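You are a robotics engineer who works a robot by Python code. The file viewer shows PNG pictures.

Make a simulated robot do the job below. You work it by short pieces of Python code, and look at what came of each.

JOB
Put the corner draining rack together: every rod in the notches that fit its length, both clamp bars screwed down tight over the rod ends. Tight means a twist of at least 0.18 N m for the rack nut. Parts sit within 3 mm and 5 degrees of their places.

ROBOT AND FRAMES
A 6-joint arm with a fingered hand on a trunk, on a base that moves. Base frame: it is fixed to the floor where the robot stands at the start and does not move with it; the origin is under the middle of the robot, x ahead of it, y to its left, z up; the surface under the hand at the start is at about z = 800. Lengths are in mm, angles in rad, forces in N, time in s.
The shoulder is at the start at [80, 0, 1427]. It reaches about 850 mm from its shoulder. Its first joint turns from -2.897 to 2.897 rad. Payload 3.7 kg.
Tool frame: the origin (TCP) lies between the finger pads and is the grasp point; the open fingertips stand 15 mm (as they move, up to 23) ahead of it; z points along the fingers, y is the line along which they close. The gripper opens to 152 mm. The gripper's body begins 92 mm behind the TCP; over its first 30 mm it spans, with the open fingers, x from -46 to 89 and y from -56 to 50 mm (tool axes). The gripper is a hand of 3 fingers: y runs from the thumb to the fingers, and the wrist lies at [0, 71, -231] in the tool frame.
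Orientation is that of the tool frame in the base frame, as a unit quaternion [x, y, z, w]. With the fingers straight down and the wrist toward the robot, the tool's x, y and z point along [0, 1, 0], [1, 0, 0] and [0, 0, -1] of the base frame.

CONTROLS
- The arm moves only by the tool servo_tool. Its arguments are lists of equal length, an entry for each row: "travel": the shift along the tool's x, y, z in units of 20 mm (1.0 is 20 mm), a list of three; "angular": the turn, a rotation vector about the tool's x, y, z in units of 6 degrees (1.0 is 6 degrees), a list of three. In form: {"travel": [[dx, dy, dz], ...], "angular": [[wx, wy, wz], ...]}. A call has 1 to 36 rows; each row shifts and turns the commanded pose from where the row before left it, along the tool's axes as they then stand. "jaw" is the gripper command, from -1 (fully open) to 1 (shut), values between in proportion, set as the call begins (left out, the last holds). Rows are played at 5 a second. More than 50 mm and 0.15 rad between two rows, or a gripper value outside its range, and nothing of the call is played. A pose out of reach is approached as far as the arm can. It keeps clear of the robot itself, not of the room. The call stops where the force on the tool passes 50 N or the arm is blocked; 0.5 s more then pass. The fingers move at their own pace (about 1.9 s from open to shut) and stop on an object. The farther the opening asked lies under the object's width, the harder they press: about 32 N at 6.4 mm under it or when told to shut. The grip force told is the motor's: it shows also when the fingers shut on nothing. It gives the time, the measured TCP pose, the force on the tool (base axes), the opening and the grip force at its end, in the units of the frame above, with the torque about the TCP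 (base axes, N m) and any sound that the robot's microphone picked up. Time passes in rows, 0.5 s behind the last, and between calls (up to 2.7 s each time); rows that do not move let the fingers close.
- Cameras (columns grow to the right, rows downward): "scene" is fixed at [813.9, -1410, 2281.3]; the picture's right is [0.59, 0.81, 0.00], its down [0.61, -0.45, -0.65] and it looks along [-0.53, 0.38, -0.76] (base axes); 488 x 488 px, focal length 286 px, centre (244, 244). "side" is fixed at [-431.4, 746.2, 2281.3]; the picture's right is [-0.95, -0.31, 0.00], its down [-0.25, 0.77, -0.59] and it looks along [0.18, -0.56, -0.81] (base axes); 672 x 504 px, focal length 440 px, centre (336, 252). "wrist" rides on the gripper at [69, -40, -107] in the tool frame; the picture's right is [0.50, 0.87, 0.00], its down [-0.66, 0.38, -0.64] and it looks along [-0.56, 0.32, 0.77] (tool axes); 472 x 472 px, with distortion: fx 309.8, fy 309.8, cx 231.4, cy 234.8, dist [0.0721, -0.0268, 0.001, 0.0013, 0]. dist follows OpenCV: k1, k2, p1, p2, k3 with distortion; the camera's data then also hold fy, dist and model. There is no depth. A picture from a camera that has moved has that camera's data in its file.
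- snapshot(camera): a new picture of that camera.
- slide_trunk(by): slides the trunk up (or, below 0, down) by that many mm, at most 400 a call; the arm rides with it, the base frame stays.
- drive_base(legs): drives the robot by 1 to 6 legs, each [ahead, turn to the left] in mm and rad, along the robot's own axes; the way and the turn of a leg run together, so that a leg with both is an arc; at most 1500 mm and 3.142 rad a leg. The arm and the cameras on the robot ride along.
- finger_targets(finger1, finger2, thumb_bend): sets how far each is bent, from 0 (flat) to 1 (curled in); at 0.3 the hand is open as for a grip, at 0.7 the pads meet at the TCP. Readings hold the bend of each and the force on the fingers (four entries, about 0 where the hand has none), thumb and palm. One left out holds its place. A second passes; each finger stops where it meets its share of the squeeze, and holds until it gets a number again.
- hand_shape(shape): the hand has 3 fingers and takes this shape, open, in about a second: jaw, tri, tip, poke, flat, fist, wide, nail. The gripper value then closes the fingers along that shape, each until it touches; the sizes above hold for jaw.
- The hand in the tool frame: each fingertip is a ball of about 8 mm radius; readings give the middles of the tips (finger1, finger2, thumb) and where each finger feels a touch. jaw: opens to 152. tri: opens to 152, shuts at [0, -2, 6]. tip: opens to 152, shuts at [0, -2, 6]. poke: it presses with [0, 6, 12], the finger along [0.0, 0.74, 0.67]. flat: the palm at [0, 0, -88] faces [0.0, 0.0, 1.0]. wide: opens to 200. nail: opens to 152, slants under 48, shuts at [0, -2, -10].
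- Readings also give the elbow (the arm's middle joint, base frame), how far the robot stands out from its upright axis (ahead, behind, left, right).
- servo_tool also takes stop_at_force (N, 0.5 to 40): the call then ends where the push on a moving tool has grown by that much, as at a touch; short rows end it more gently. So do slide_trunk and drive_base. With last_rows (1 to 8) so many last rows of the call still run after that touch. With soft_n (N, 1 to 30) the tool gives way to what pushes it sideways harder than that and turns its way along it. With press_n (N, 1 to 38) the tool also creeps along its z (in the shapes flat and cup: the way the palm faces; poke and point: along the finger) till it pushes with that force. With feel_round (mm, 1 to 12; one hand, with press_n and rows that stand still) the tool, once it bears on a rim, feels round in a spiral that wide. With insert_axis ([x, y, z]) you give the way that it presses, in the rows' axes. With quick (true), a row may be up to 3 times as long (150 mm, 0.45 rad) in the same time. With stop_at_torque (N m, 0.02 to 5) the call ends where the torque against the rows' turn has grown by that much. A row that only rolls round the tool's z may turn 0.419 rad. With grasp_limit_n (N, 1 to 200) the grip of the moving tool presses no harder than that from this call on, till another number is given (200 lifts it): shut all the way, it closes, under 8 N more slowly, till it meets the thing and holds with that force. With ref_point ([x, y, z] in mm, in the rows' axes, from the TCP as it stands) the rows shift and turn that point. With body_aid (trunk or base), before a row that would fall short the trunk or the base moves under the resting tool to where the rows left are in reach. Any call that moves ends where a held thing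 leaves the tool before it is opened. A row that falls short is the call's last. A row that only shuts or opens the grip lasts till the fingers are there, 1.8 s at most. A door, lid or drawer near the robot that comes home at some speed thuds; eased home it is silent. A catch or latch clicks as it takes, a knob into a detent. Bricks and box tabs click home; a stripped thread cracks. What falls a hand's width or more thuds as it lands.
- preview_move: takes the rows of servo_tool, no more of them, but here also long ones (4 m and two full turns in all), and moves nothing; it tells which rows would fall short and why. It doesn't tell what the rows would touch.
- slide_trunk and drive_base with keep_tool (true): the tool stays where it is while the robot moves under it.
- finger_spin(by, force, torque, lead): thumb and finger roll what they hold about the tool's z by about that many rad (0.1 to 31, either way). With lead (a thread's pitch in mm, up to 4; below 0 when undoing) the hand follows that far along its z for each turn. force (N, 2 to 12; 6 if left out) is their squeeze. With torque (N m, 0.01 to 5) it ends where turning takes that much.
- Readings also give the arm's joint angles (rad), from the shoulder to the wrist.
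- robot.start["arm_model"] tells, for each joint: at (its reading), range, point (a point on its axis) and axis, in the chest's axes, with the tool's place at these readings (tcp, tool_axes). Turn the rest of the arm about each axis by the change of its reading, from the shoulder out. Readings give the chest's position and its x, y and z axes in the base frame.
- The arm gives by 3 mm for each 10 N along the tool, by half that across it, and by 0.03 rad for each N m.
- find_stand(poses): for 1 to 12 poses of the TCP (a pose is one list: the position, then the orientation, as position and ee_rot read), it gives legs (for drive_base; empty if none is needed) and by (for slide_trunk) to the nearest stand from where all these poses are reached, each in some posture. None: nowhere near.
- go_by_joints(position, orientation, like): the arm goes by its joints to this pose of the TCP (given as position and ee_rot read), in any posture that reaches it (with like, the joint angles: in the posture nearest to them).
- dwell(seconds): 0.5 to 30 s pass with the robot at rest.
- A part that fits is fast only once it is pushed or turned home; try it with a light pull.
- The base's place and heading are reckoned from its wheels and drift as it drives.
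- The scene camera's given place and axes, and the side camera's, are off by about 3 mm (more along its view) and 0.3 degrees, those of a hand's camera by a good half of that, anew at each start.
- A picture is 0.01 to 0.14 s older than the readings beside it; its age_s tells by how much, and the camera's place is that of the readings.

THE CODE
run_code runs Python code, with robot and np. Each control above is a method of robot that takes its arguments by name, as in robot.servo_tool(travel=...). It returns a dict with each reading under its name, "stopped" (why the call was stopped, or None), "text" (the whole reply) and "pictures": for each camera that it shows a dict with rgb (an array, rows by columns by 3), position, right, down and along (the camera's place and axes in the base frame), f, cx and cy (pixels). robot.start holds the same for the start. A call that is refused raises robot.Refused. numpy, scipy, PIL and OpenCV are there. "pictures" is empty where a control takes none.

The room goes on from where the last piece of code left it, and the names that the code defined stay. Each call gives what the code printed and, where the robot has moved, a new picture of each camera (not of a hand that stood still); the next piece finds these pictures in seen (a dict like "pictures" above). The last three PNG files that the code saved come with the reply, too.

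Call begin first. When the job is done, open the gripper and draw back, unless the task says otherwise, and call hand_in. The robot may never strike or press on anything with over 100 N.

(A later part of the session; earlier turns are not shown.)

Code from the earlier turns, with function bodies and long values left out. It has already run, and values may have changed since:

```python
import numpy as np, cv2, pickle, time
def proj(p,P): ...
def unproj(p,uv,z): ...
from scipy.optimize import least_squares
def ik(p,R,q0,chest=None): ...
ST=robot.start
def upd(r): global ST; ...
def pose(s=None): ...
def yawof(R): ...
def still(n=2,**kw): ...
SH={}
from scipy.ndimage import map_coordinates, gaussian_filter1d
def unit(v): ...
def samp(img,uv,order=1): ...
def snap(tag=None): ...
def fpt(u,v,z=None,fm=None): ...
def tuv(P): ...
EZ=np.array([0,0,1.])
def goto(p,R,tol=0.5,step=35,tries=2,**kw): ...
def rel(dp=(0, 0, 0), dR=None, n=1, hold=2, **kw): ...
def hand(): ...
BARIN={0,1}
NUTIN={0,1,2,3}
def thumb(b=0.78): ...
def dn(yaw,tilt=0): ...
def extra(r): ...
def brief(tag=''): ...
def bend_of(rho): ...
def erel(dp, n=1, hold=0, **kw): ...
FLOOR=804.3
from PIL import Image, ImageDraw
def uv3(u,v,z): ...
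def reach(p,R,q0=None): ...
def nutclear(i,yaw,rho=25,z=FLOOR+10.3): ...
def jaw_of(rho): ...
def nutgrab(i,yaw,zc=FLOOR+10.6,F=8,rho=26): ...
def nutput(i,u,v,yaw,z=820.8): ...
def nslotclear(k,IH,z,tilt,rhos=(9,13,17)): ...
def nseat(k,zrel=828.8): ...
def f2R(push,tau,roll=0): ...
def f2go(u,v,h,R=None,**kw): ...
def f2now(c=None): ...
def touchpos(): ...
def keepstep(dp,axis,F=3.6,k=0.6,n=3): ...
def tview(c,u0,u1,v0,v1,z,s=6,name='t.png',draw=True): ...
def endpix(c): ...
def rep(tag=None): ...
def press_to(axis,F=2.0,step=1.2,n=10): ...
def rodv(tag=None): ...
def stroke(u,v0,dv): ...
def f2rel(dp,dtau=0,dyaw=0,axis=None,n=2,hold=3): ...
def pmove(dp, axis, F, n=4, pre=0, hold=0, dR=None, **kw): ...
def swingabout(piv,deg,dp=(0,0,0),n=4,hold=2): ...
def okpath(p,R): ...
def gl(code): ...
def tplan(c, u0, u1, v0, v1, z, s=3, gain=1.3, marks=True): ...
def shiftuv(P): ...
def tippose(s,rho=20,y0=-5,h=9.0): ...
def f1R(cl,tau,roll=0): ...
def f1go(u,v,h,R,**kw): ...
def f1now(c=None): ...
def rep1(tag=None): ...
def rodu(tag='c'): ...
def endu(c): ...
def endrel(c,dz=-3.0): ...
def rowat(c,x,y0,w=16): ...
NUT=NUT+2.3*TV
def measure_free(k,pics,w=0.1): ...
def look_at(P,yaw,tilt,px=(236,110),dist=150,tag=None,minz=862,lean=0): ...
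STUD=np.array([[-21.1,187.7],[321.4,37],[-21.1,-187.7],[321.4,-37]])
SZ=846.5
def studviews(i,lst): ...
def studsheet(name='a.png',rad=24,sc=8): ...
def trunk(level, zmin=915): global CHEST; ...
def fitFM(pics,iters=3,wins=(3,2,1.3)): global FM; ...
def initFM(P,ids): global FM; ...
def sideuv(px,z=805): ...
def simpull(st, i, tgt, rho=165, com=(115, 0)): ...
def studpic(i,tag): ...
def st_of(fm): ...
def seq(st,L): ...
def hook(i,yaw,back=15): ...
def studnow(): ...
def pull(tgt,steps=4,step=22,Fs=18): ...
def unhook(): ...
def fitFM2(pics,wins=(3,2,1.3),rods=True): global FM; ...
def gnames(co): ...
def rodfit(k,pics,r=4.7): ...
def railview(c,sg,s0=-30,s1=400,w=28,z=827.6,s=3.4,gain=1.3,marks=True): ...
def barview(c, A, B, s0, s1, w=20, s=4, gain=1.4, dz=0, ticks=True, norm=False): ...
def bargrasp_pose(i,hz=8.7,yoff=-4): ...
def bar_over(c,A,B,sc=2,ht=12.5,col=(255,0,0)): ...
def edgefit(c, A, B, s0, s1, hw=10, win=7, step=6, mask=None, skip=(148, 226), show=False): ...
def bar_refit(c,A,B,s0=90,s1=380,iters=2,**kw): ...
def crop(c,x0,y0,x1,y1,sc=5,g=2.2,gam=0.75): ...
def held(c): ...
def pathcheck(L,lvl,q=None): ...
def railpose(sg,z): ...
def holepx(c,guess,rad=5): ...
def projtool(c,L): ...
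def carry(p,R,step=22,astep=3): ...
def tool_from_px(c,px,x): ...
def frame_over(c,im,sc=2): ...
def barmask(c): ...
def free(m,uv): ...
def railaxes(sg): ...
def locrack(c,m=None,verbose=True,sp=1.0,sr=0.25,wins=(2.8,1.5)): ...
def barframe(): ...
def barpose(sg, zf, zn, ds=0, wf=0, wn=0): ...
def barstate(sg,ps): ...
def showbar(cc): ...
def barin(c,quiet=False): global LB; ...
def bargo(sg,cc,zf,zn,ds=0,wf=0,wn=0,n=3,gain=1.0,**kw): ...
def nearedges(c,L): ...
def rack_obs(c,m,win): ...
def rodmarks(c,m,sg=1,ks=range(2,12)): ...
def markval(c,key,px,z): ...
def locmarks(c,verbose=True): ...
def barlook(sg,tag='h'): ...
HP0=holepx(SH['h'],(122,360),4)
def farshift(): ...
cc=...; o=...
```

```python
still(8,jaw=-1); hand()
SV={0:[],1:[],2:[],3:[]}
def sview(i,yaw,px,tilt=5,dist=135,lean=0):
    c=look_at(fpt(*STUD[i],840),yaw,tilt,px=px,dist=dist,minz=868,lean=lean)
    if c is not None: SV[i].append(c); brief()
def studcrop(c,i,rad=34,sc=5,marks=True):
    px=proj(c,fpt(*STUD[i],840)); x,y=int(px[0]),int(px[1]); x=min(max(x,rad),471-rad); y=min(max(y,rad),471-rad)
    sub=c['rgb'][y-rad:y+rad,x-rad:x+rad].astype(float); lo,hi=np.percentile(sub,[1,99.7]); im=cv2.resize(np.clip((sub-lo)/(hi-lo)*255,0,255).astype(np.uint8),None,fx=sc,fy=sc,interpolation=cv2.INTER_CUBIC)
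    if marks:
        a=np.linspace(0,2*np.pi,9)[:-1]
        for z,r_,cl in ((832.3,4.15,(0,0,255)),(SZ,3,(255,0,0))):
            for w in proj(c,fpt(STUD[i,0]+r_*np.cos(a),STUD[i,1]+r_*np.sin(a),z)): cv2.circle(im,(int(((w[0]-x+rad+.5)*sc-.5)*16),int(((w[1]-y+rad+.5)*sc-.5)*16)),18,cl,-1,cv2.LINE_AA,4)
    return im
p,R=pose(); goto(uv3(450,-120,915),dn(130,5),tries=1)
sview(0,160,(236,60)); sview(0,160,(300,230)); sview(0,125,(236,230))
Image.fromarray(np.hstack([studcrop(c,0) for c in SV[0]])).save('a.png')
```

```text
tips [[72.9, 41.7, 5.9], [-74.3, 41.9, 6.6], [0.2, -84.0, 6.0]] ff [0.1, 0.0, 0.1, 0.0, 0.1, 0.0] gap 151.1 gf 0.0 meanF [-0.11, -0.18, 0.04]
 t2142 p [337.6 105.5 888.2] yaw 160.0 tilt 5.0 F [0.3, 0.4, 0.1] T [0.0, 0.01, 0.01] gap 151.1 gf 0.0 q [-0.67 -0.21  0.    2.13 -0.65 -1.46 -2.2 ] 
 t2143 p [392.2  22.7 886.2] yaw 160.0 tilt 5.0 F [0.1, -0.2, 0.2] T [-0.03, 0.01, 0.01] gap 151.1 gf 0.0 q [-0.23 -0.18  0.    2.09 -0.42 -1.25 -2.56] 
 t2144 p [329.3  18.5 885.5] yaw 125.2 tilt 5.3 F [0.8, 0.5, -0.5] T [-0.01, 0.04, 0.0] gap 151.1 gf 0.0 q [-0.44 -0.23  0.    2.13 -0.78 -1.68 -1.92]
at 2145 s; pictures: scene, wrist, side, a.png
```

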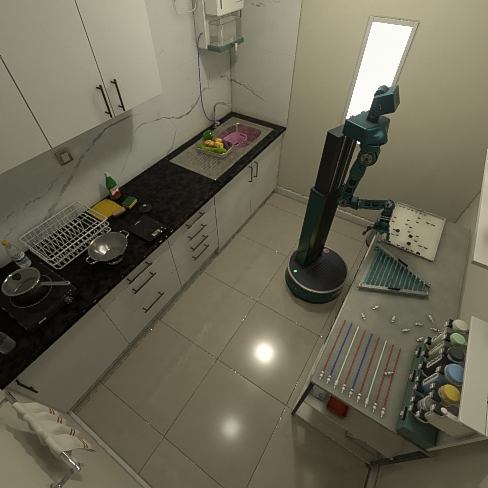

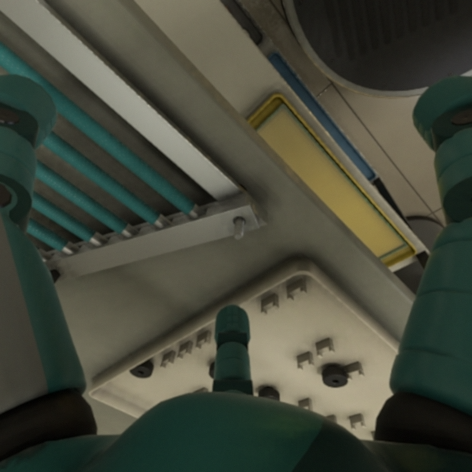

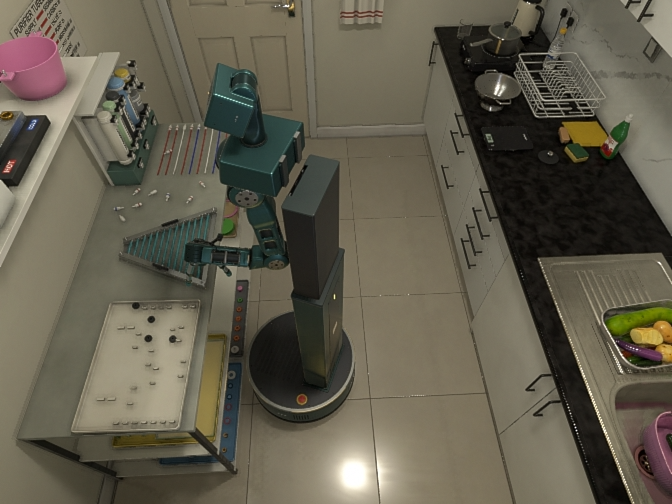

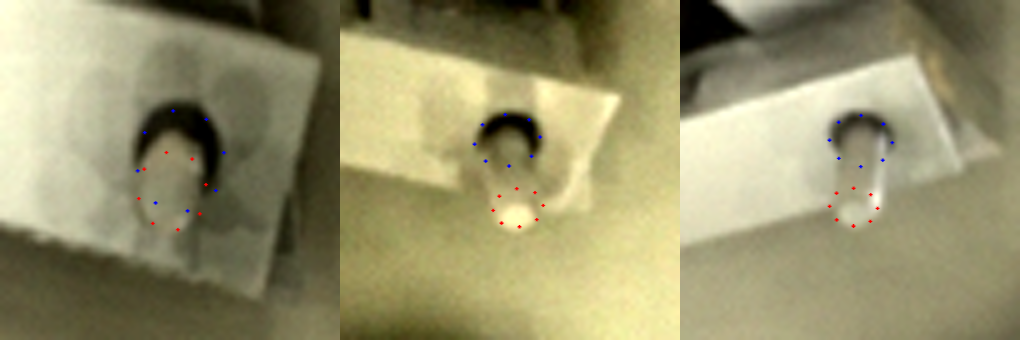

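```python
SZ=847.3
def yawrange(P,lvl,branch,z=(850,866),tilt=0):
    ch=np.array([0.2,-0.2,1298.6+lvl]); d=np.degrees(np.arctan2(-P[1],80-P[0]))%360; ok=[]
    q=np.array([-0.2,0.5,0,1.5,-0.4*(1 if branch<0 else -1),-1.3,2.7*branch]); q[0]=-np.arctan2(P[1],P[0]-80)
    for off in np.arange(6,130,3):
        good=True
        for zz in z:
            q2,e=ik(np.array([P[0],P[1],zz]),dn(d+branch*off,tilt),q,ch)
            good&=e<0.3 and q2[3]>0.33 and abs(q2[6])<2.85 and 0.3<abs(q2[5])<1.93 and q2[3]<2.5
            if e<0.3: q=q2
        if good: ok.append(off)
    return d,(min(ok),max(ok),len(ok)) if ok else None
for i in range(4):
    P=fpt(*STUD[i])
    print('stud',i,'dir %.0f'%yawrange(P,0,-1)[0],[(lvl,yawrange(P,lvl,-1)[1]) for lvl in ((0,60,100,130,170) if i==0 else (-220,-160,-100,-50,0,60,100))])
```

```text
stud 0 dir 192 [(0, (np.int64(18), np.int64(57), 14)), (60, (np.int64(15), np.int64(75), 21)), (100, (np.int64(12), np.int64(87), 26)), (130, (np.int64(12), np.int64(96), 29)), (170, (np.int64(12), np.int64(108), 33))]
stud 1 dir 183 [(-220, (np.int64(18), np.int64(57), 14)), (-160, (np.int64(18), np.int64(54), 13)), (-100, (np.int64(15), np.int64(45), 11)), (-50, (np.int64(15), np.int64(30), 6)), (0, None), (60, None), (100, None)]
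stud 2 dir 144 [(-220, None), (-160, (np.int64(27), np.int64(45), 7)), (-100, (np.int64(21), np.int64(66), 16)), (-50, (np.int64(18), np.int64(81), 22)), (0, (np.int64(18), np.int64(96), 27)), (60, (np.int64(15), np.int64(120), 36)), (100, (np.int64(15), np.int64(99), 29))]
stud 3 dir 177 [(-220, (np.int64(15), np.int64(27), 5)), (-160, (np.int64(15), np.int64(21), 3)), (-100, None), (-50, None), (0, None), (60, None), (100, None)]
at 2145 s; pictures: none, as the robot has not moved
```

```python
p,R=pose(); goto(uv3(430,0,910),dn(160,5),tries=1)
NV={}
for i,yaw in ((2,195),(0,190),(1,180),(3,170)):
    NV[i]=[]
    for px in ((236,50),(236,225)):
        c=look_at(np.r_[NUT[i],815],yaw,5,px=px,dist=135,minz=850)
        if c is not None: NV[i].append(c)
def nutcrop(c,P,zt=818.5,rad=45,sc=4,h=14):
    px=proj(c,np.r_[P[:2],zt-5]); x,y=int(px[0]),int(px[1]); x=min(max(x,rad),471-rad); y=min(max(y,rad),471-rad)
    im=crop(c,x-rad,y-rad,x+rad,y+rad,sc,g=2.0,gam=0.7); a=np.linspace(0,2*np.pi,13)[:-1]
    for z,r_,cl in ((zt-h,13,(0,0,255)),(zt,13,(255,0,0)),(zt,3,(255,0,0))):
        for w in proj(c,np.c_[P[0]+r_*np.cos(a),P[1]+r_*np.sin(a),z+0*a]): cv2.circle(im,(int(((w[0]-x+rad+.5)*sc-.5)*16),int(((w[1]-y+rad+.5)*sc-.5)*16)),16,cl,-1,cv2.LINE_AA,4)
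    return im
print({i:len(v) for i,v in NV.items()})
Image.fromarray(np.vstack([np.hstack([nutcrop(NV[i][min(j,len(NV[i])-1)],NUT[i]) for i in range(4) if NV[i]]) for j in range(2)])).save('a.png')
```

```text
{2: 2, 0: 2, 1: 2, 3: 2}
at 2156 s; pictures: scene, wrist, side, a.png
```

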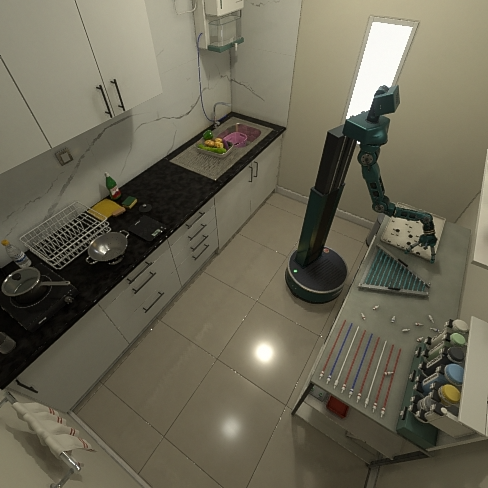

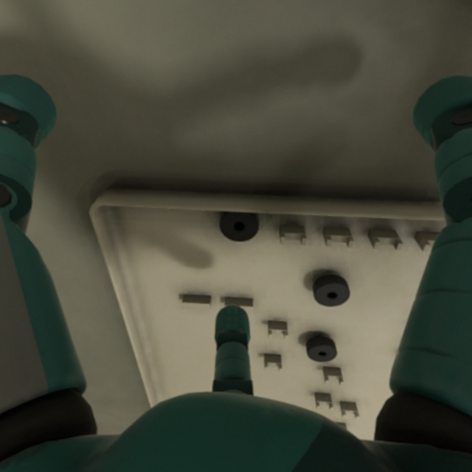

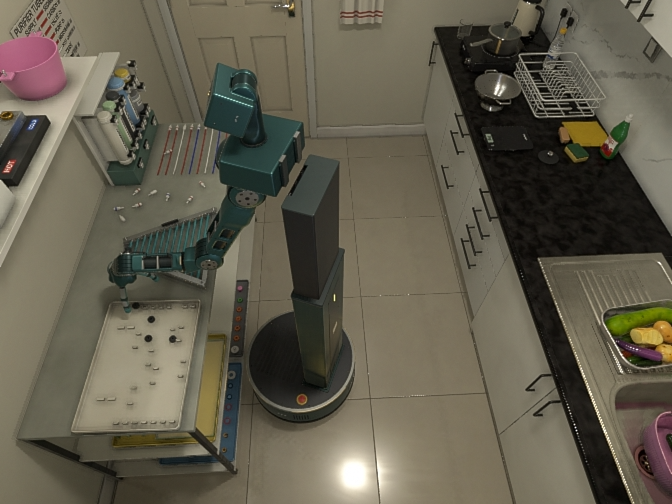

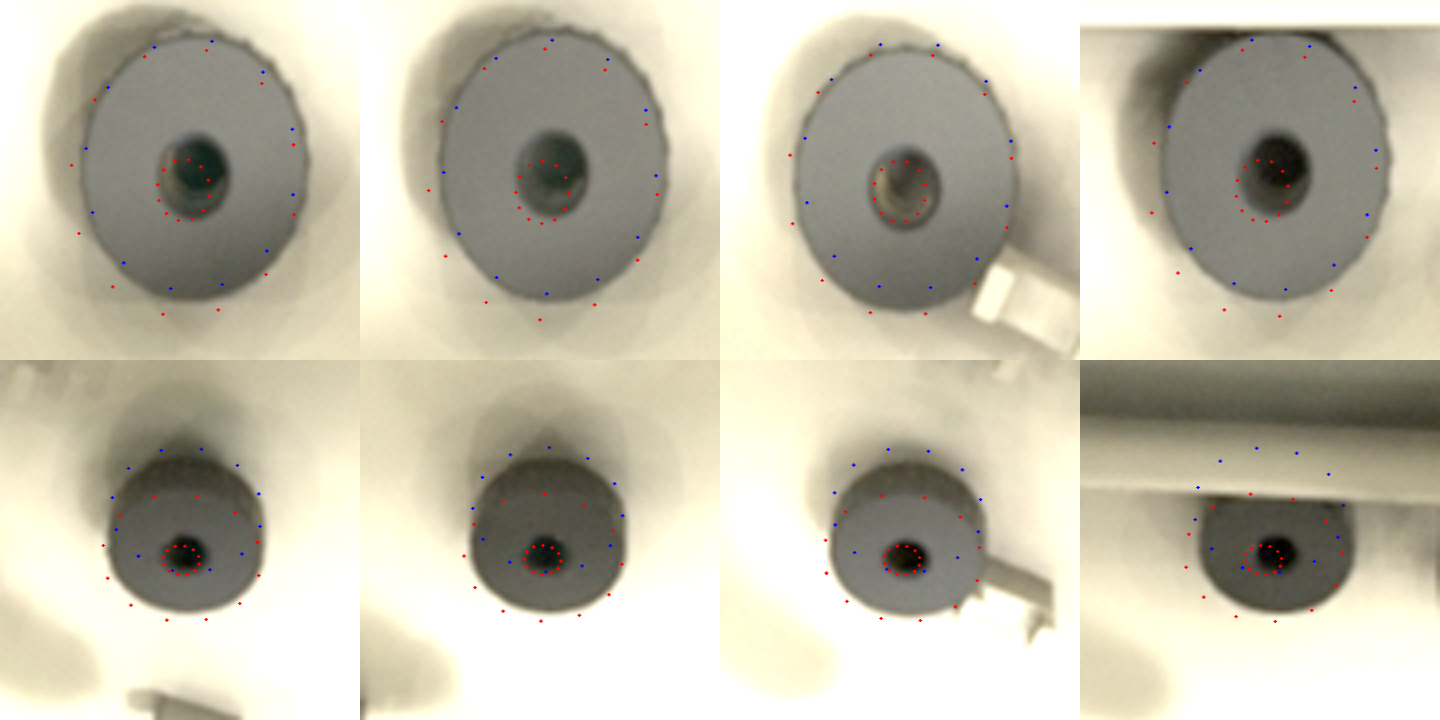

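```python
def circ_edge(c,C,r,win=2.0,angs=np.arange(0,360,10),sign=1,mask=None,thr=0.03):
    G=np.log(c['rgb'].astype(float).mean(2)+8); xs=np.arange(-win-1,win+1.01,.1); out=[]
    for a in np.radians(angs):
        aa=a+np.radians(np.arange(-4,4.1,2)); P=C+(r+xs)[None,:,None]*np.stack([np.cos(aa),np.sin(aa),0*aa],-1)[:,None,:]; uv=proj(c,P)
        if not np.isfinite(uv).all() or uv.min()<1 or uv.max()>470: continue
        if mask is not None and not free(mask,uv[:,8:-8]).all(): continue
        g=samp(G,uv,3).mean(0); y=sign*gaussian_filter1d(g,3,order=1,mode='nearest')[10:-10]*10; i=np.argmax(y)
        if 0<i<len(y)-1 and y[i]>thr: out.append((a,proj(c,C+(r+xs[10+i])*np.array([np.cos(a),np.sin(a),0])),y[i]))
    return out
def circ_fit(c,C,r,**kw):
    for win in (2.5,1.2):
        O=circ_edge(c,C,r,win=win,**kw); P=np.array([unproj(c,o[1],C[2])[:2] for o in O])
        s=least_squares(lambda x:(np.linalg.norm(P-x[:2],axis=1)-x[2])/0.15,np.r_[C[:2],r],loss='cauchy'); C=np.r_[s.x[:2],C[2]]; r=s.x[2]
    return C,r,len(O)
NUTZ={}
for i in range(4):
    rays=[]
    for c in NV[i]:
        C,r_,n_=circ_fit(c,np.r_[NUT[i],818],4.1); rays.append((c['position'],unit(C-c['position']))); print(i,'hole',tuv(C),'r %.2f'%r_,n_,end=' | ')
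    Am=sum(np.eye(3)-np.outer(d,d) for o,d in rays); bm=sum((np.eye(3)-np.outer(d,d))@o for o,d in rays); X=np.linalg.solve(Am,bm); NUTZ[i]=X
    c=NV[i][0]; C,r_,n_=circ_fit(c,X,12.8); print('top',tuv(X),X[2].round(1),'rim',tuv(C),'r %.2f'%r_)
Image.fromarray(np.hstack([nutcrop(NV[i][1],NUTZ[i],NUTZ[i][2],rad=30,sc=8,h=NUTZ[i][2]-804.4) for i in range(3)])).save('a.png')
```

```text
0 hole [510.14 143.62] r 3.89 33 | 0 hole [510.76 143.55] r 3.14 36 | top [510.41 143.78] 817.5 rim [510.5  143.12] r 13.15
1 hole [515.17  66.59] r 4.06 36 | 1 hole [515.53  67.22] r 3.09 35 | top [515.37  66.51] 818.9 rim [515.21  66.14] r 13.03
2 hole [422.55 150.42] r 4.16 35 | 2 hole [422.45 150.05] r 3.06 36 | top [422.43 150.44] 817.5 rim [422.61 150.09] r 13.12
3 hole [585.22   6.34] r 3.84 36 | 3 hole [584.52   6.45] r 3.20 36 | top [584.86   6.3 ] 818.2 rim [585.32   5.7 ] r 13.19
at 2156 s; pictures: a.png
```

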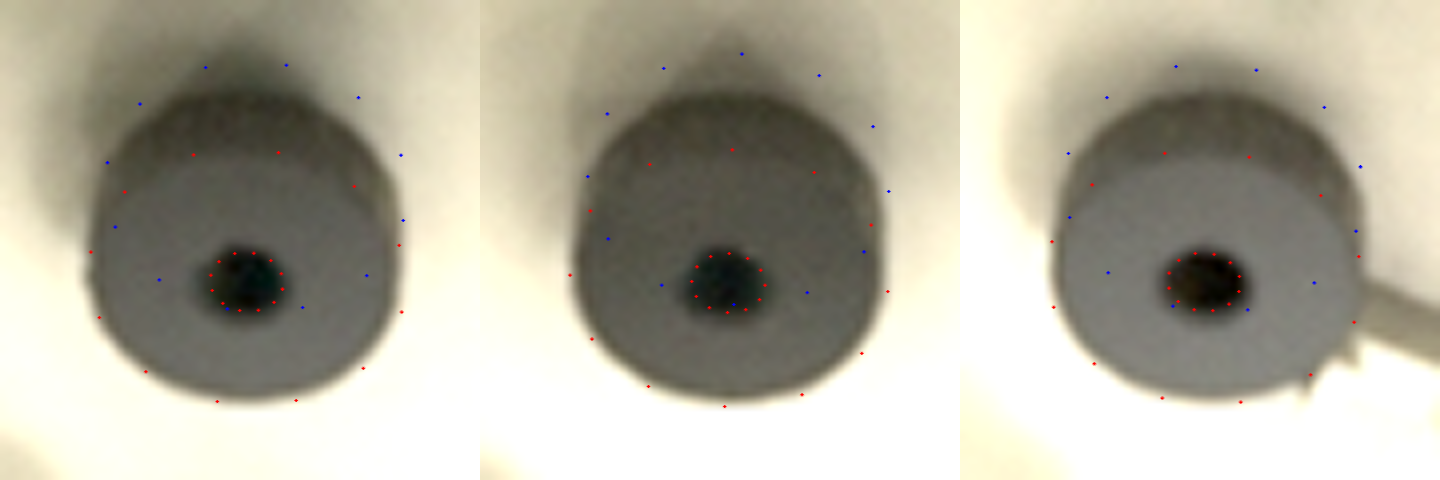

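```python
for i in range(4): NUT[i]=NUTZ[i][:2]
for i in range(4): print(i,[(y,nutclear(i,y)) for y in (150,165,180,195)])
```

```text
0 [(150, ([(4.0, 'cr16'), (13.1, 'cr15'), (16.7, 'cr14')], 0.0, 0.0)), (165, ([(-2.4, 'cr16'), (7.7, 'cr14'), (22.4, 'cr15')], 0.0, 0.0)), (180, ([(-1.8, 'cr16'), (0.9, 'cr14'), (30.0, 'cr15')], 0.0, 0.0)), (195, ([(2.2, 'cr14'), (6.7, 'cr16'), (24.5, 'cr15')], 0.0, 0.0))]
1 [(150, ([(8.5, 'cr25'), (12.1, 'cr24'), (13.7, 'cr16')], 0.0, 0.0)), (165, ([(15.3, 'cr25'), (18.1, 'nut0'), (20.0, 'cr16')], 0.0, 0.0)), (180, ([(13.8, 'cr23'), (17.2, 'nut0'), (17.4, 'cr22')], 0.0, 0.0)), (195, ([(7.4, 'cr23'), (16.4, 'cr24'), (18.6, 'cr22')], 0.0, 0.0))]
2 [(150, ([(-2.2, 'cr17'), (2.2, 'cr19'), (24.8, 'wall0')], 0.0, 0.0)), (165, ([(3.2, 'cr17'), (10.9, 'cr19'), (22.1, 'cr18')], 0.0, 0.0)), (180, ([(8.0, 'cr17'), (12.8, 'cr18'), (19.4, 'cr19')], 0.0, 0.0)), (195, ([(4.7, 'cr17'), (6.4, 'cr18'), (13.8, 'cr19')], 0.0, 0.0))]
3 [(150, ([(-7.0, 'wall2'), (5.1, 'cr25'), (15.4, 'cr24')], 0.0, 0.0)), (165, ([(-8.9, 'wall2'), (11.0, 'cr25'), (24.8, 'cr24')], 0.0, 0.0)), (180, ([(-8.8, 'wall2'), (16.2, 'cr25'), (34.5, 'cr24')], 0.0, 0.0)), (195, ([(-6.5, 'wall2'), (10.5, 'cr25'), (37.3, 'nut1')], 0.0, 0.0))]
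at 2156 s; pictures: none, as the robot has not moved
```

```python
p,R=pose(); goto([p[0],p[1],885],R,tries=1)
nutgrab(1,172,zc=FLOOR+10.8,F=8)
c=SH['c']; p0,R0=c['pose']
rel(EZ*25,n=4,hold=3); hand(); c=snap('n0')
Image.fromarray(np.hstack([crop(SH[t],165,120,305,270,5,g=2.4) for t in ('c','n0')])).save('a.png')
```

```text
tips [[21.9, 12.6, 5.4], [-22.4, 13.4, 5.8], [-0.1, -25.8, 6.1]] ff [0.0, 0.0, 0.1, 0.0, 0.1, 0.0] gap 37.2 gf 0.1 meanF [0.09, 0.08, -0.11]
 t2166 p [455.7 247.2 821.3] yaw 172.1 tilt 0.3 F [0.5, 0.2, -0.1] T [0.0, -0.01, -0.02] gap 37.2 gf 0.1 q [-0.7   0.31  0.    1.27 -0.55 -1.14 -2.18] 
  >> touch: [[11.2, 6.6, 5.6], [-9.7, 7.4, 5.7], [-0.8, -13.6, 6.0]]
  >> touch: [[11.2, 6.6, 5.6], [-9.7, 7.4, 5.7], [-0.8, -13.6, 6.0]]
   tips [[16.1, 8.6, 5.6], [-16.2, 9.2, 5.5], [-0.4, -18.8, 6.3]] ff [6.3, 6.5, 0.0, 0.0, 6.4, 0.1] gap 23.4 gf 7.9 meanF [0.03, 0.14, 0.02]
[455.99 247.77 822.04]
  >> touch: [[11.1, 6.4, 6.4], [-9.4, 6.7, 5.7], [-1.5, -13.5, 6.2]]
   tips [[16.1, 8.6, 5.6], [-16.2, 9.2, 5.5], [-0.4, -18.8, 6.3]] ff [6.3, 6.5, 0.1, 0.0, 6.4, 0.0] gap 23.4 gf 8.6 meanF [-0.25, 0.14, 0.44]
at 2171 s; pictures: scene, wrist, side, a.png
```

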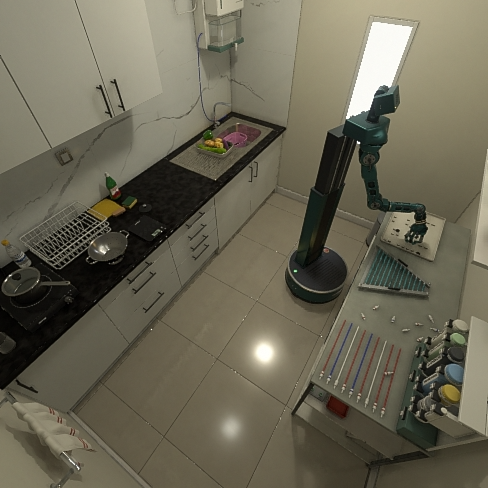

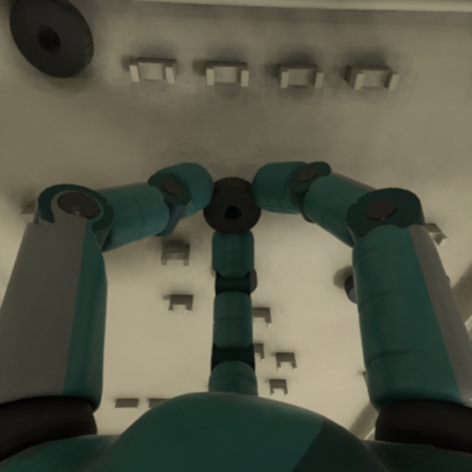

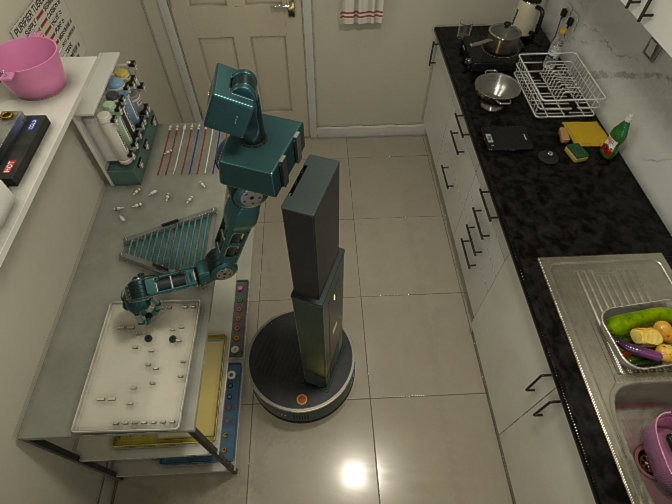

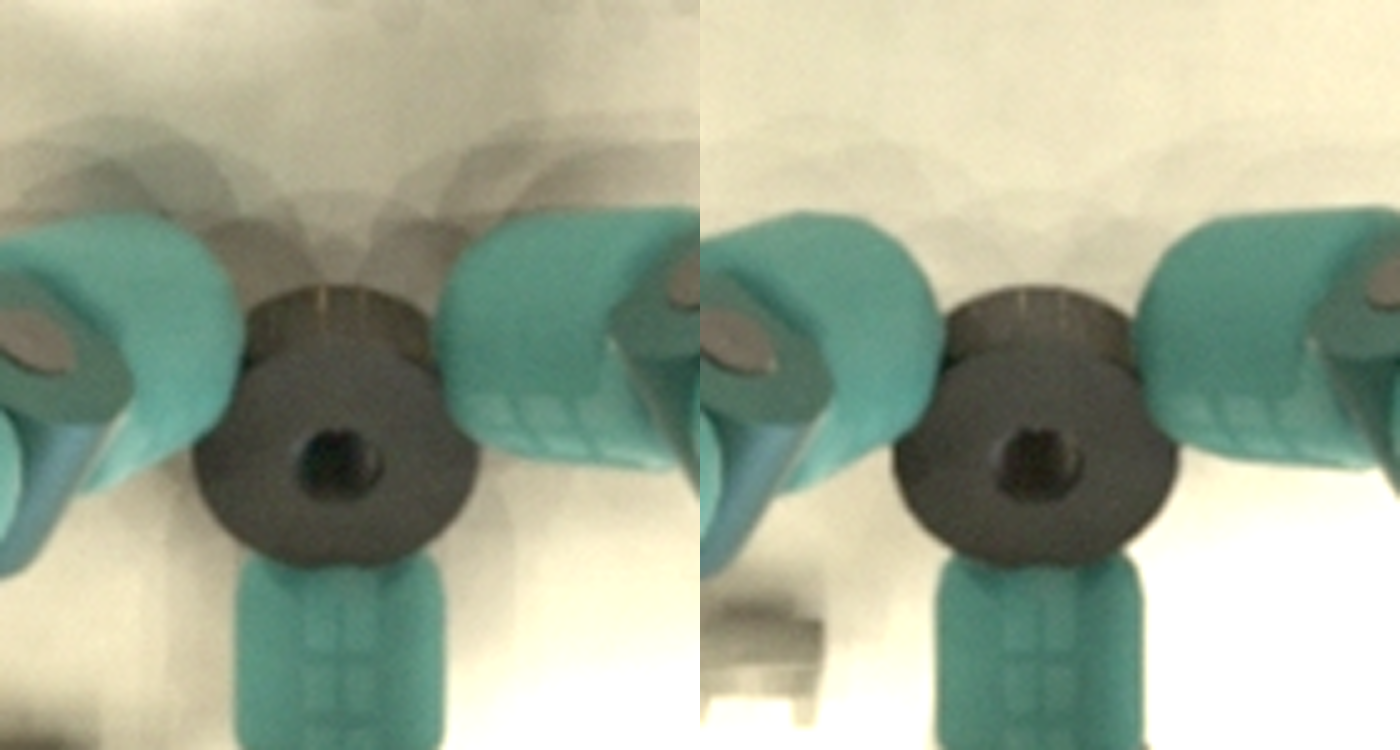

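```python
NUTIN.discard(1) if isinstance(NUTIN,set) else NUTIN.remove(1)
def toolxy(c,px,z): return least_squares(lambda a:projtool(c,[a[0],a[1],z])-np.array(px),[0,0]).x
NH=13.4; NT=822.04-817.8; NC=np.r_[toolxy(c,(231.7,212.7),NT),NT]; print(NC)
def studP(i,z=None):
    sg=1 if i<2 else -1; S,e,n=railaxes(sg); return fpt(*STUD[i],SZ if z is None else z)+n*0.5
def nutpose(i,yaw,h,off=(0,0,0)):
    R=dn(yaw,0); return studP(i)+EZ*h-R@(NC+[0,0,NH])+R@np.array(off,float),R
p,R=pose(); goto([p[0],p[1],895],R,tries=1)
p,R=nutpose(0,178,25); goto(p,R,tries=1); brief()
p,R=nutpose(0,178,6,(-17,10,0)); goto(p,R,step=10,tries=1); c=snap('s0'); hand()
def studover(c,i,x0=165,y0=100,x1=305,y1=260,sc=6,g=2.0):
    im=crop(c,x0,y0,x1,y1,sc,g=g,gam=0.8); a=np.linspace(0,2*np.pi,9)[:-1]; ring=np.c_[np.cos(a),np.sin(a),0*a]; p,R=c['pose']
    for P_,cl in ((studP(i)+ring*2.2,(255,0,0)),(studP(i,832.3)+ring*4.15,(0,0,255)),((NC+np.vstack([ring*4,ring*13]))@R.T+p,(0,255,0))):
        for w in proj(c,P_): cv2.circle(im,(int(((w[0]-x0+.5)*sc-.5)*16),int(((w[1]-y0+.5)*sc-.5)*16)),18,cl,-1,cv2.LINE_AA,4)
    return im
Image.fromarray(studover(c,0)).save('a.png')
```

```text
[-0.85 -0.25  4.24]
 t2174 p [346.5  54.8 889.4] yaw 178.1 tilt 0.3 F [-0.2, 0.0, 0.2] T [-0.03, 0.0, 0.0] gap 23.4 gf 7.9 q [-0.29 -0.26  0.    2.2  -0.22 -1.27 -2.82] 
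   tips [[16.1, 8.6, 5.6], [-16.2, 9.2, 5.5], [-0.4, -18.8, 6.3]] ff [6.1, 6.3, 0.0, 0.1, 6.4, 0.0] gap 23.4 gf 8.2 meanF [-0.09, 0.02, -0.44]
at 2175 s; pictures: scene, wrist, side, a.png
```

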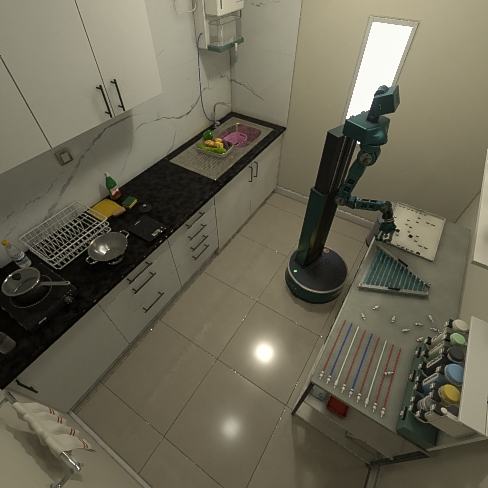

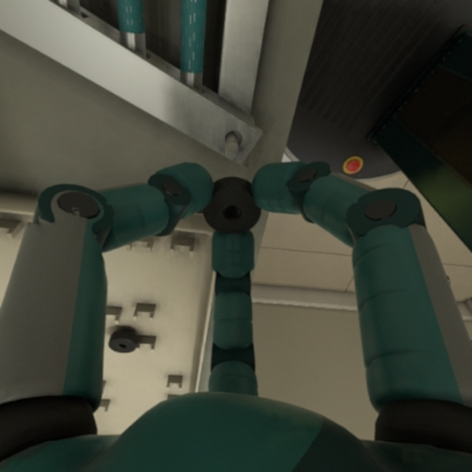

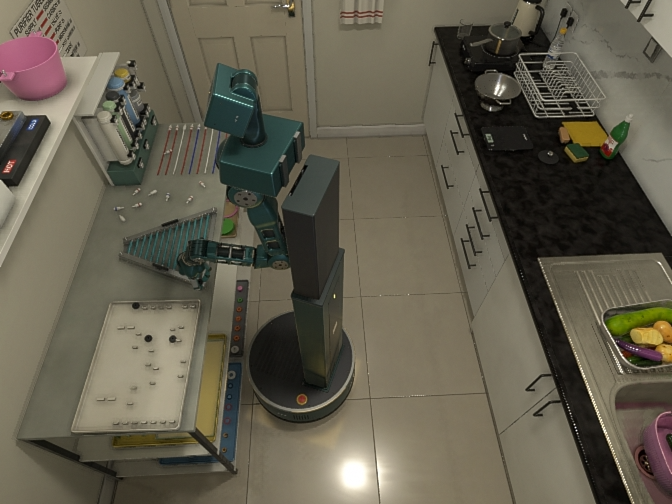

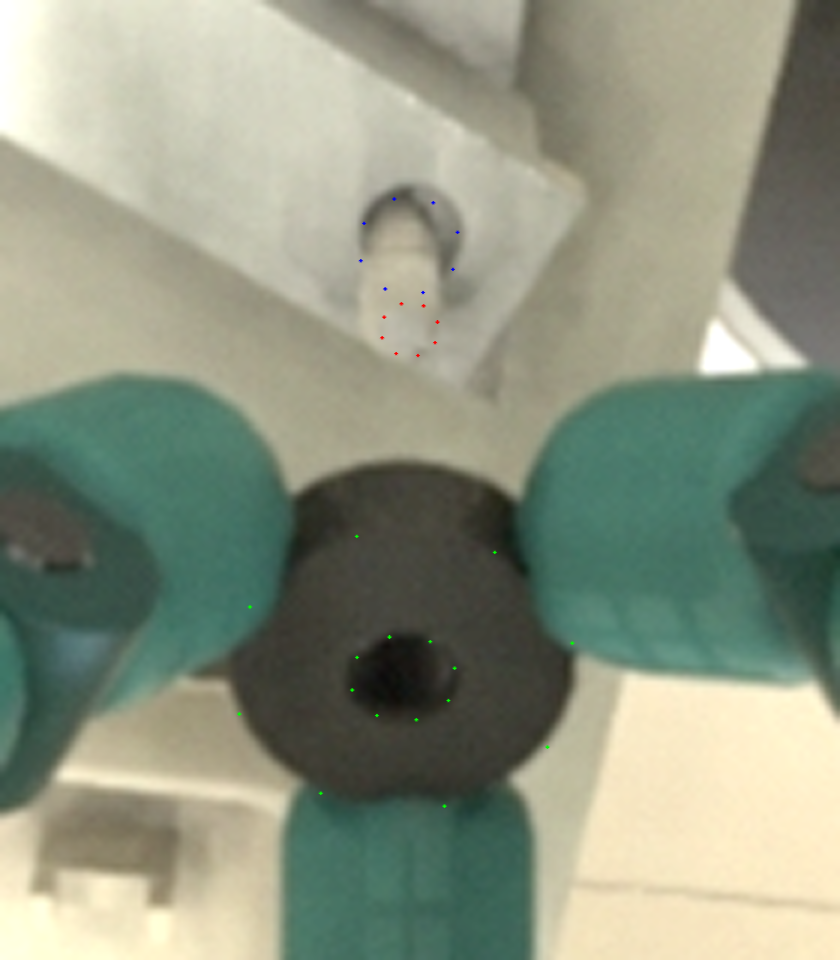

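```python
NC=np.array([-0.3,-0.5,3.4]); NH=14.2
c=SH['s0']; R0=c['pose'][1]; SOFF={i:np.zeros(3) for i in range(4)}; SOFF[0]=-0.6*R0@[0.5,0.87,0]
def nutpose(i,yaw,h,off=(0,0,0)):
    R=dn(yaw,0); return studP(i)+SOFF[i]+EZ*h-R@(NC+[0,0,NH])+R@np.array(off,float),R
def nutnow(i,tag='n'):
    c=snap(tag); p,R=c['pose']; Bt=p+R@(NC+[0,0,NH]); d=Bt-studP(i)-SOFF[i]
    print('  nut bottom from stud top (u,v,z)',np.r_[tuv(d),d[2]].round(2),'yaw %.1f'%yawof(R),'F',ST.get('mean force'),'Tz %.2f'%ST['ft_torque'][2],'ff',ST['finger forces'][:2]+ST['finger forces'][4:5]); return d
p,R=nutpose(0,178,3); goto(p,R,step=8,tries=3,tol=0.4); d=nutnow(0)
r=rel(np.r_[-d[:2],-8],n=4,hold=2,stop_at_force=2); d=nutnow(0)
r=still(5,press_n=3); print(r['text'][:300]); d=nutnow(0)
Image.fromarray(studover(SH['n'],0)).save('a.png')
```

```text
nut bottom from stud top (u,v,z) [-0.51 -0.62  2.63] yaw 178.0 F [0.14, -0.13, -0.05] Tz 0.02 ff [6.5, 6.5, 6.6]
  >> touch: [[11.3, 5.6, 6.4], [-11.1, 7.0, 6.1], [-0.9, -13.5, 6.0]] | stopped in row 5: the force on the tool changed by as much as was aske
  nut bottom from stud top (u,v,z) [-0.29  0.75 -2.11] yaw 178.0 F [0.14, -0.13, -0.05] Tz 0.03 ff [6.7, 6.5, 6.4]
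  >> touch: [[10.0, 5.5, 5.6], [-9.4, 7.3, 5.2], [-0.7, -13.8, 5.6]]
clock: 2180.3
position: [346.0, 56.2, 860.9]
ee_rot: [-0.695, 0.719, -0.002, 0.0]
force: [-1.7, 0.3, 0.8]
mean force: [-0.69, 0.49, 1.63]
ft_torque: [0.0, 0.05, -0.02]
finger_gap: 23.0
finger_force: 8.0
shape: tip
bend: [0.65, 0.65, 0.64]
finger forces: [6.9, 7.3, 0.0, 0.0, 6.3, 0.0]
fingertips: [[1
  nut bottom from stud top (u,v,z) [-0.17 -0.28 -4.16] yaw 178.0 F [-0.69, 0.49, 1.63] Tz -0.02 ff [6.9, 7.3, 6.3]
at 2180 s; pictures: scene, wrist, side, a.png
```

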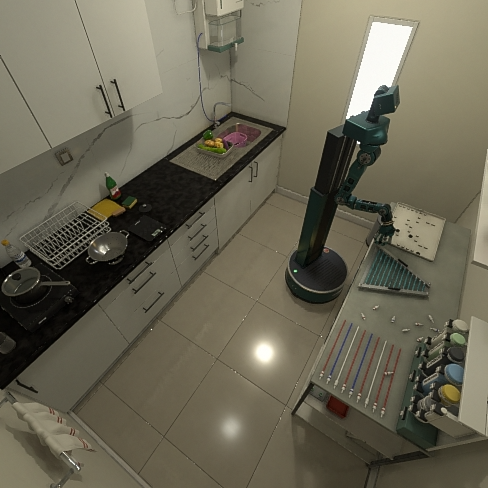

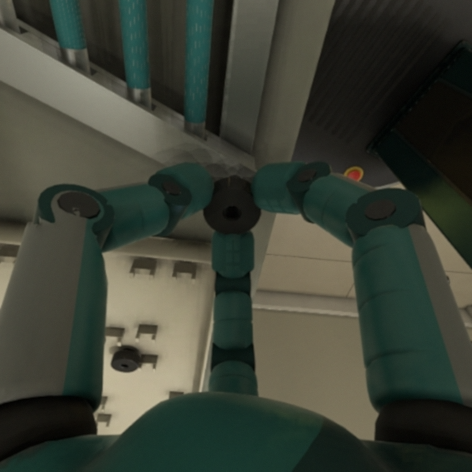

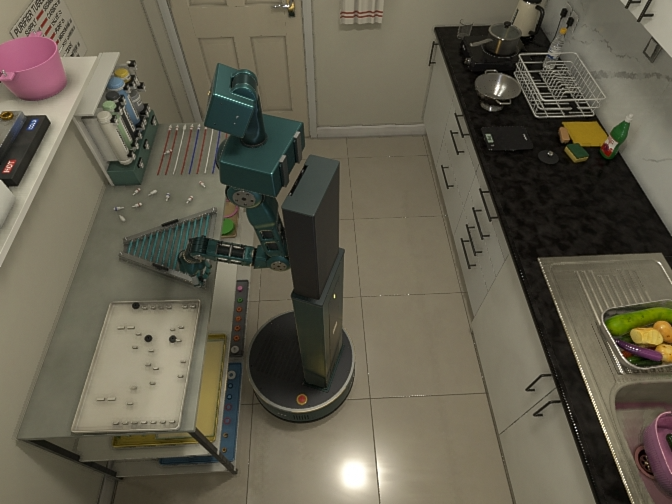

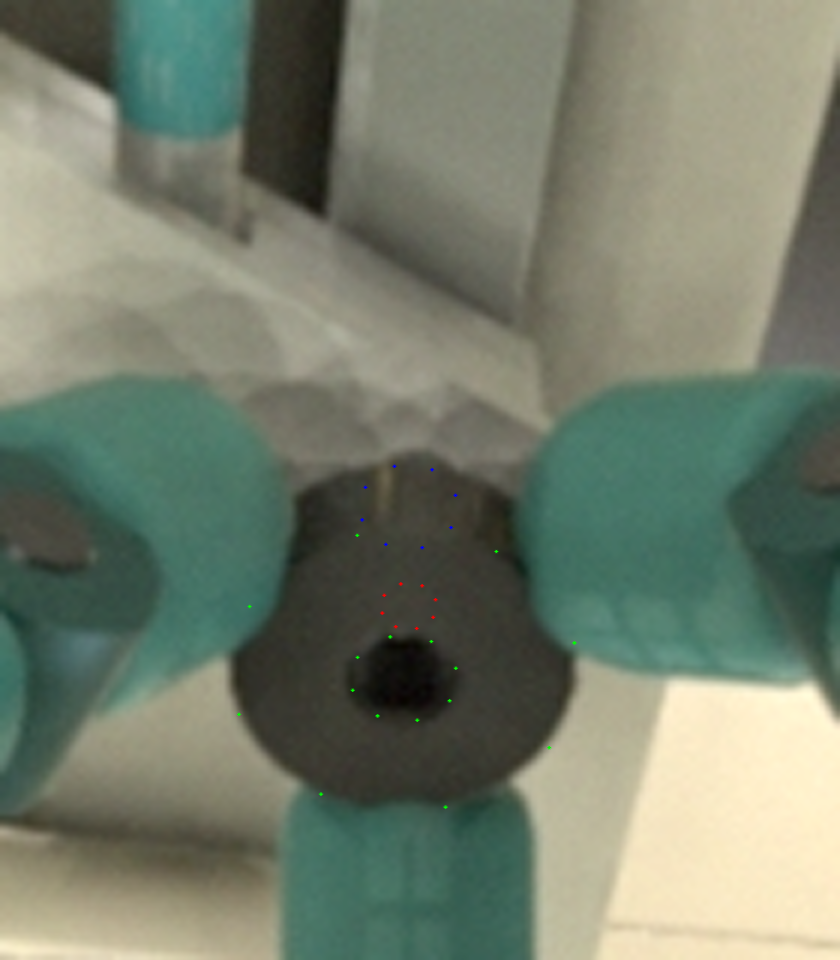

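```python
r=still(8,press_n=3.5); d=nutnow(0)
def turn(deg,rows=None,hold=2,dz=0,**kw):
    # clockwise from above for deg>0, about the tool's own z
    n=rows or max(2,int(np.ceil(abs(deg)/12))); T=[[0,0,dz/20/n]]*n+[[0,0,0]]*hold; A_=[[0,0,deg/6/n]]*n+[[0,0,0]]*hold
    r=upd(robot.servo_tool(travel=T,angular=A_,**kw)); return r
for i in range(3):
    r=turn(25,rows=4,press_n=3.5,stop_at_torque=0.12); extra(r); d=nutnow(0)
    if r['stopped']: break
Image.fromarray(studover(SH['n'],0)).save('a.png')
```

```text
>> touch: [[10.9, 6.0, 6.0], [-11.6, 7.2, 5.9], [-0.7, -12.8, 4.7]]
  nut bottom from stud top (u,v,z) [  0.09   0.41 -12.5 ] yaw 178.0 F [-1.54, 1.09, 0.2] Tz 0.00 ff [7.6, 7.6, 6.2]
  >> touch: [[11.4, 6.1, 6.7], [-10.6, 6.9, 6.0], [-0.1, -12.6, 5.2]]
  nut bottom from stud top (u,v,z) [  0.38  -0.04 -12.36] yaw 153.0 F [-3.54, 2.11, 3.35] Tz 0.03 ff [8.2, 7.8, 6.0]
  >> touch: [[11.0, 6.4, 7.0], [-11.3, 6.8, 6.5], [-0.4, -11.3, 4.0]]
  nut bottom from stud top (u,v,z) [ -0.12  -0.47 -12.92] yaw 128.2 F [-3.32, 2.53, 3.29] Tz 0.01 ff [8.5, 7.6, 5.9]
  >> touch: [[11.0, 5.4, 5.8], [-11.4, 7.6, 5.9], [0.0, -12.2, 5.0]]
  nut bottom from stud top (u,v,z) [  0.91  -0.57 -12.98] yaw 103.1 F [-2.74, 2.27, 3.63] Tz 0.02 ff [7.8, 7.0, 6.4]
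at 2187 s; pictures: scene, wrist, side, a.png
```

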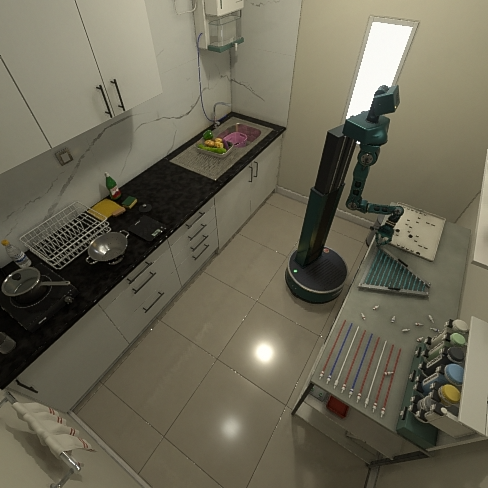

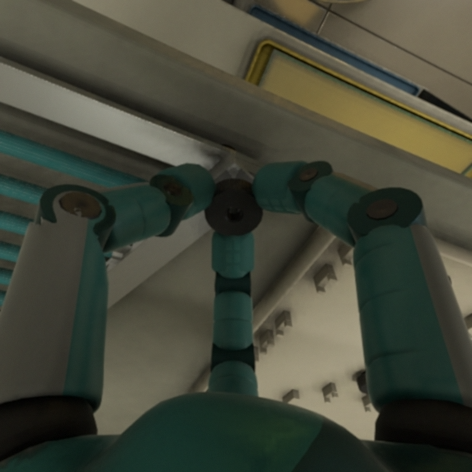

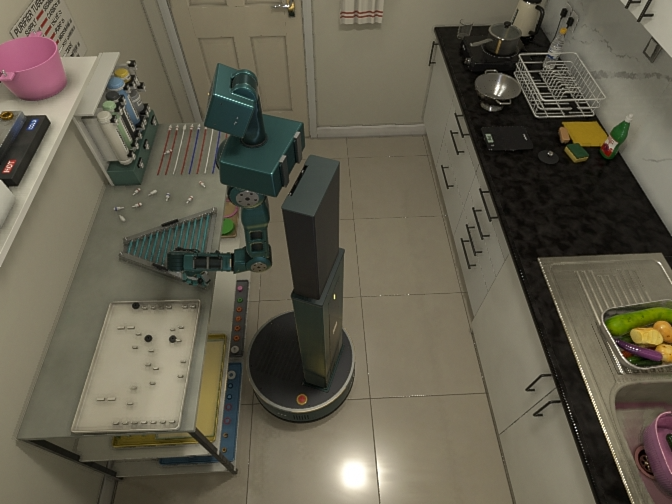

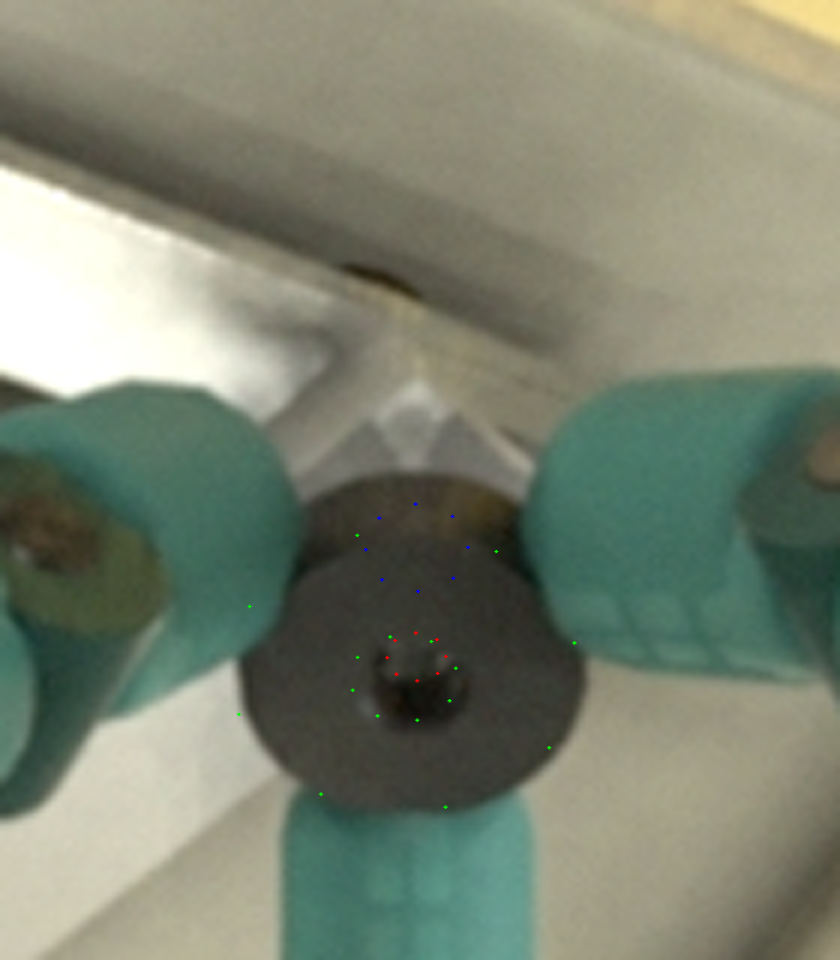

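```python
def dirv(a): return np.array([np.cos(np.radians(a)),np.sin(np.radians(a)),0])
p0,R0=SH['n']['pose']; Sx=p0+R0@NC+dirv(133)*0.85; SOFF[0]=(Sx-studP(0))*[1,1,0]; print(tuv(SOFF[0]))
rel(dirv(137)*1.3+EZ*1.2,n=2,hold=4); d=nutnow(0)
for i in range(2):
    rel(EZ*1.0,n=2,hold=4); d=nutnow(0)
    if ST['mean force'][2]<-1.5: break
Image.fromarray(studover(SH['n'],0)).save('a.png')
```

```text
[1.13 0.37]
  >> touch: [[10.7, 5.7, 6.3], [-10.7, 6.6, 6.2], [0.4, -12.1, 4.9]]
  nut bottom from stud top (u,v,z) [ -0.26  -0.24 -12.61] yaw 103.0 F [-0.63, 0.63, 0.49] Tz 0.03 ff [7.4, 7.2, 6.2]
  >> touch: [[10.8, 5.9, 5.4], [-11.2, 6.8, 5.7], [0.7, -13.8, 5.3]]
  nut bottom from stud top (u,v,z) [ -0.61   0.3  -12.37] yaw 103.0 F [-0.72, 0.21, -1.96] Tz 0.01 ff [7.7, 6.8, 6.0]
at 2191 s; pictures: scene, wrist, side, a.png
```

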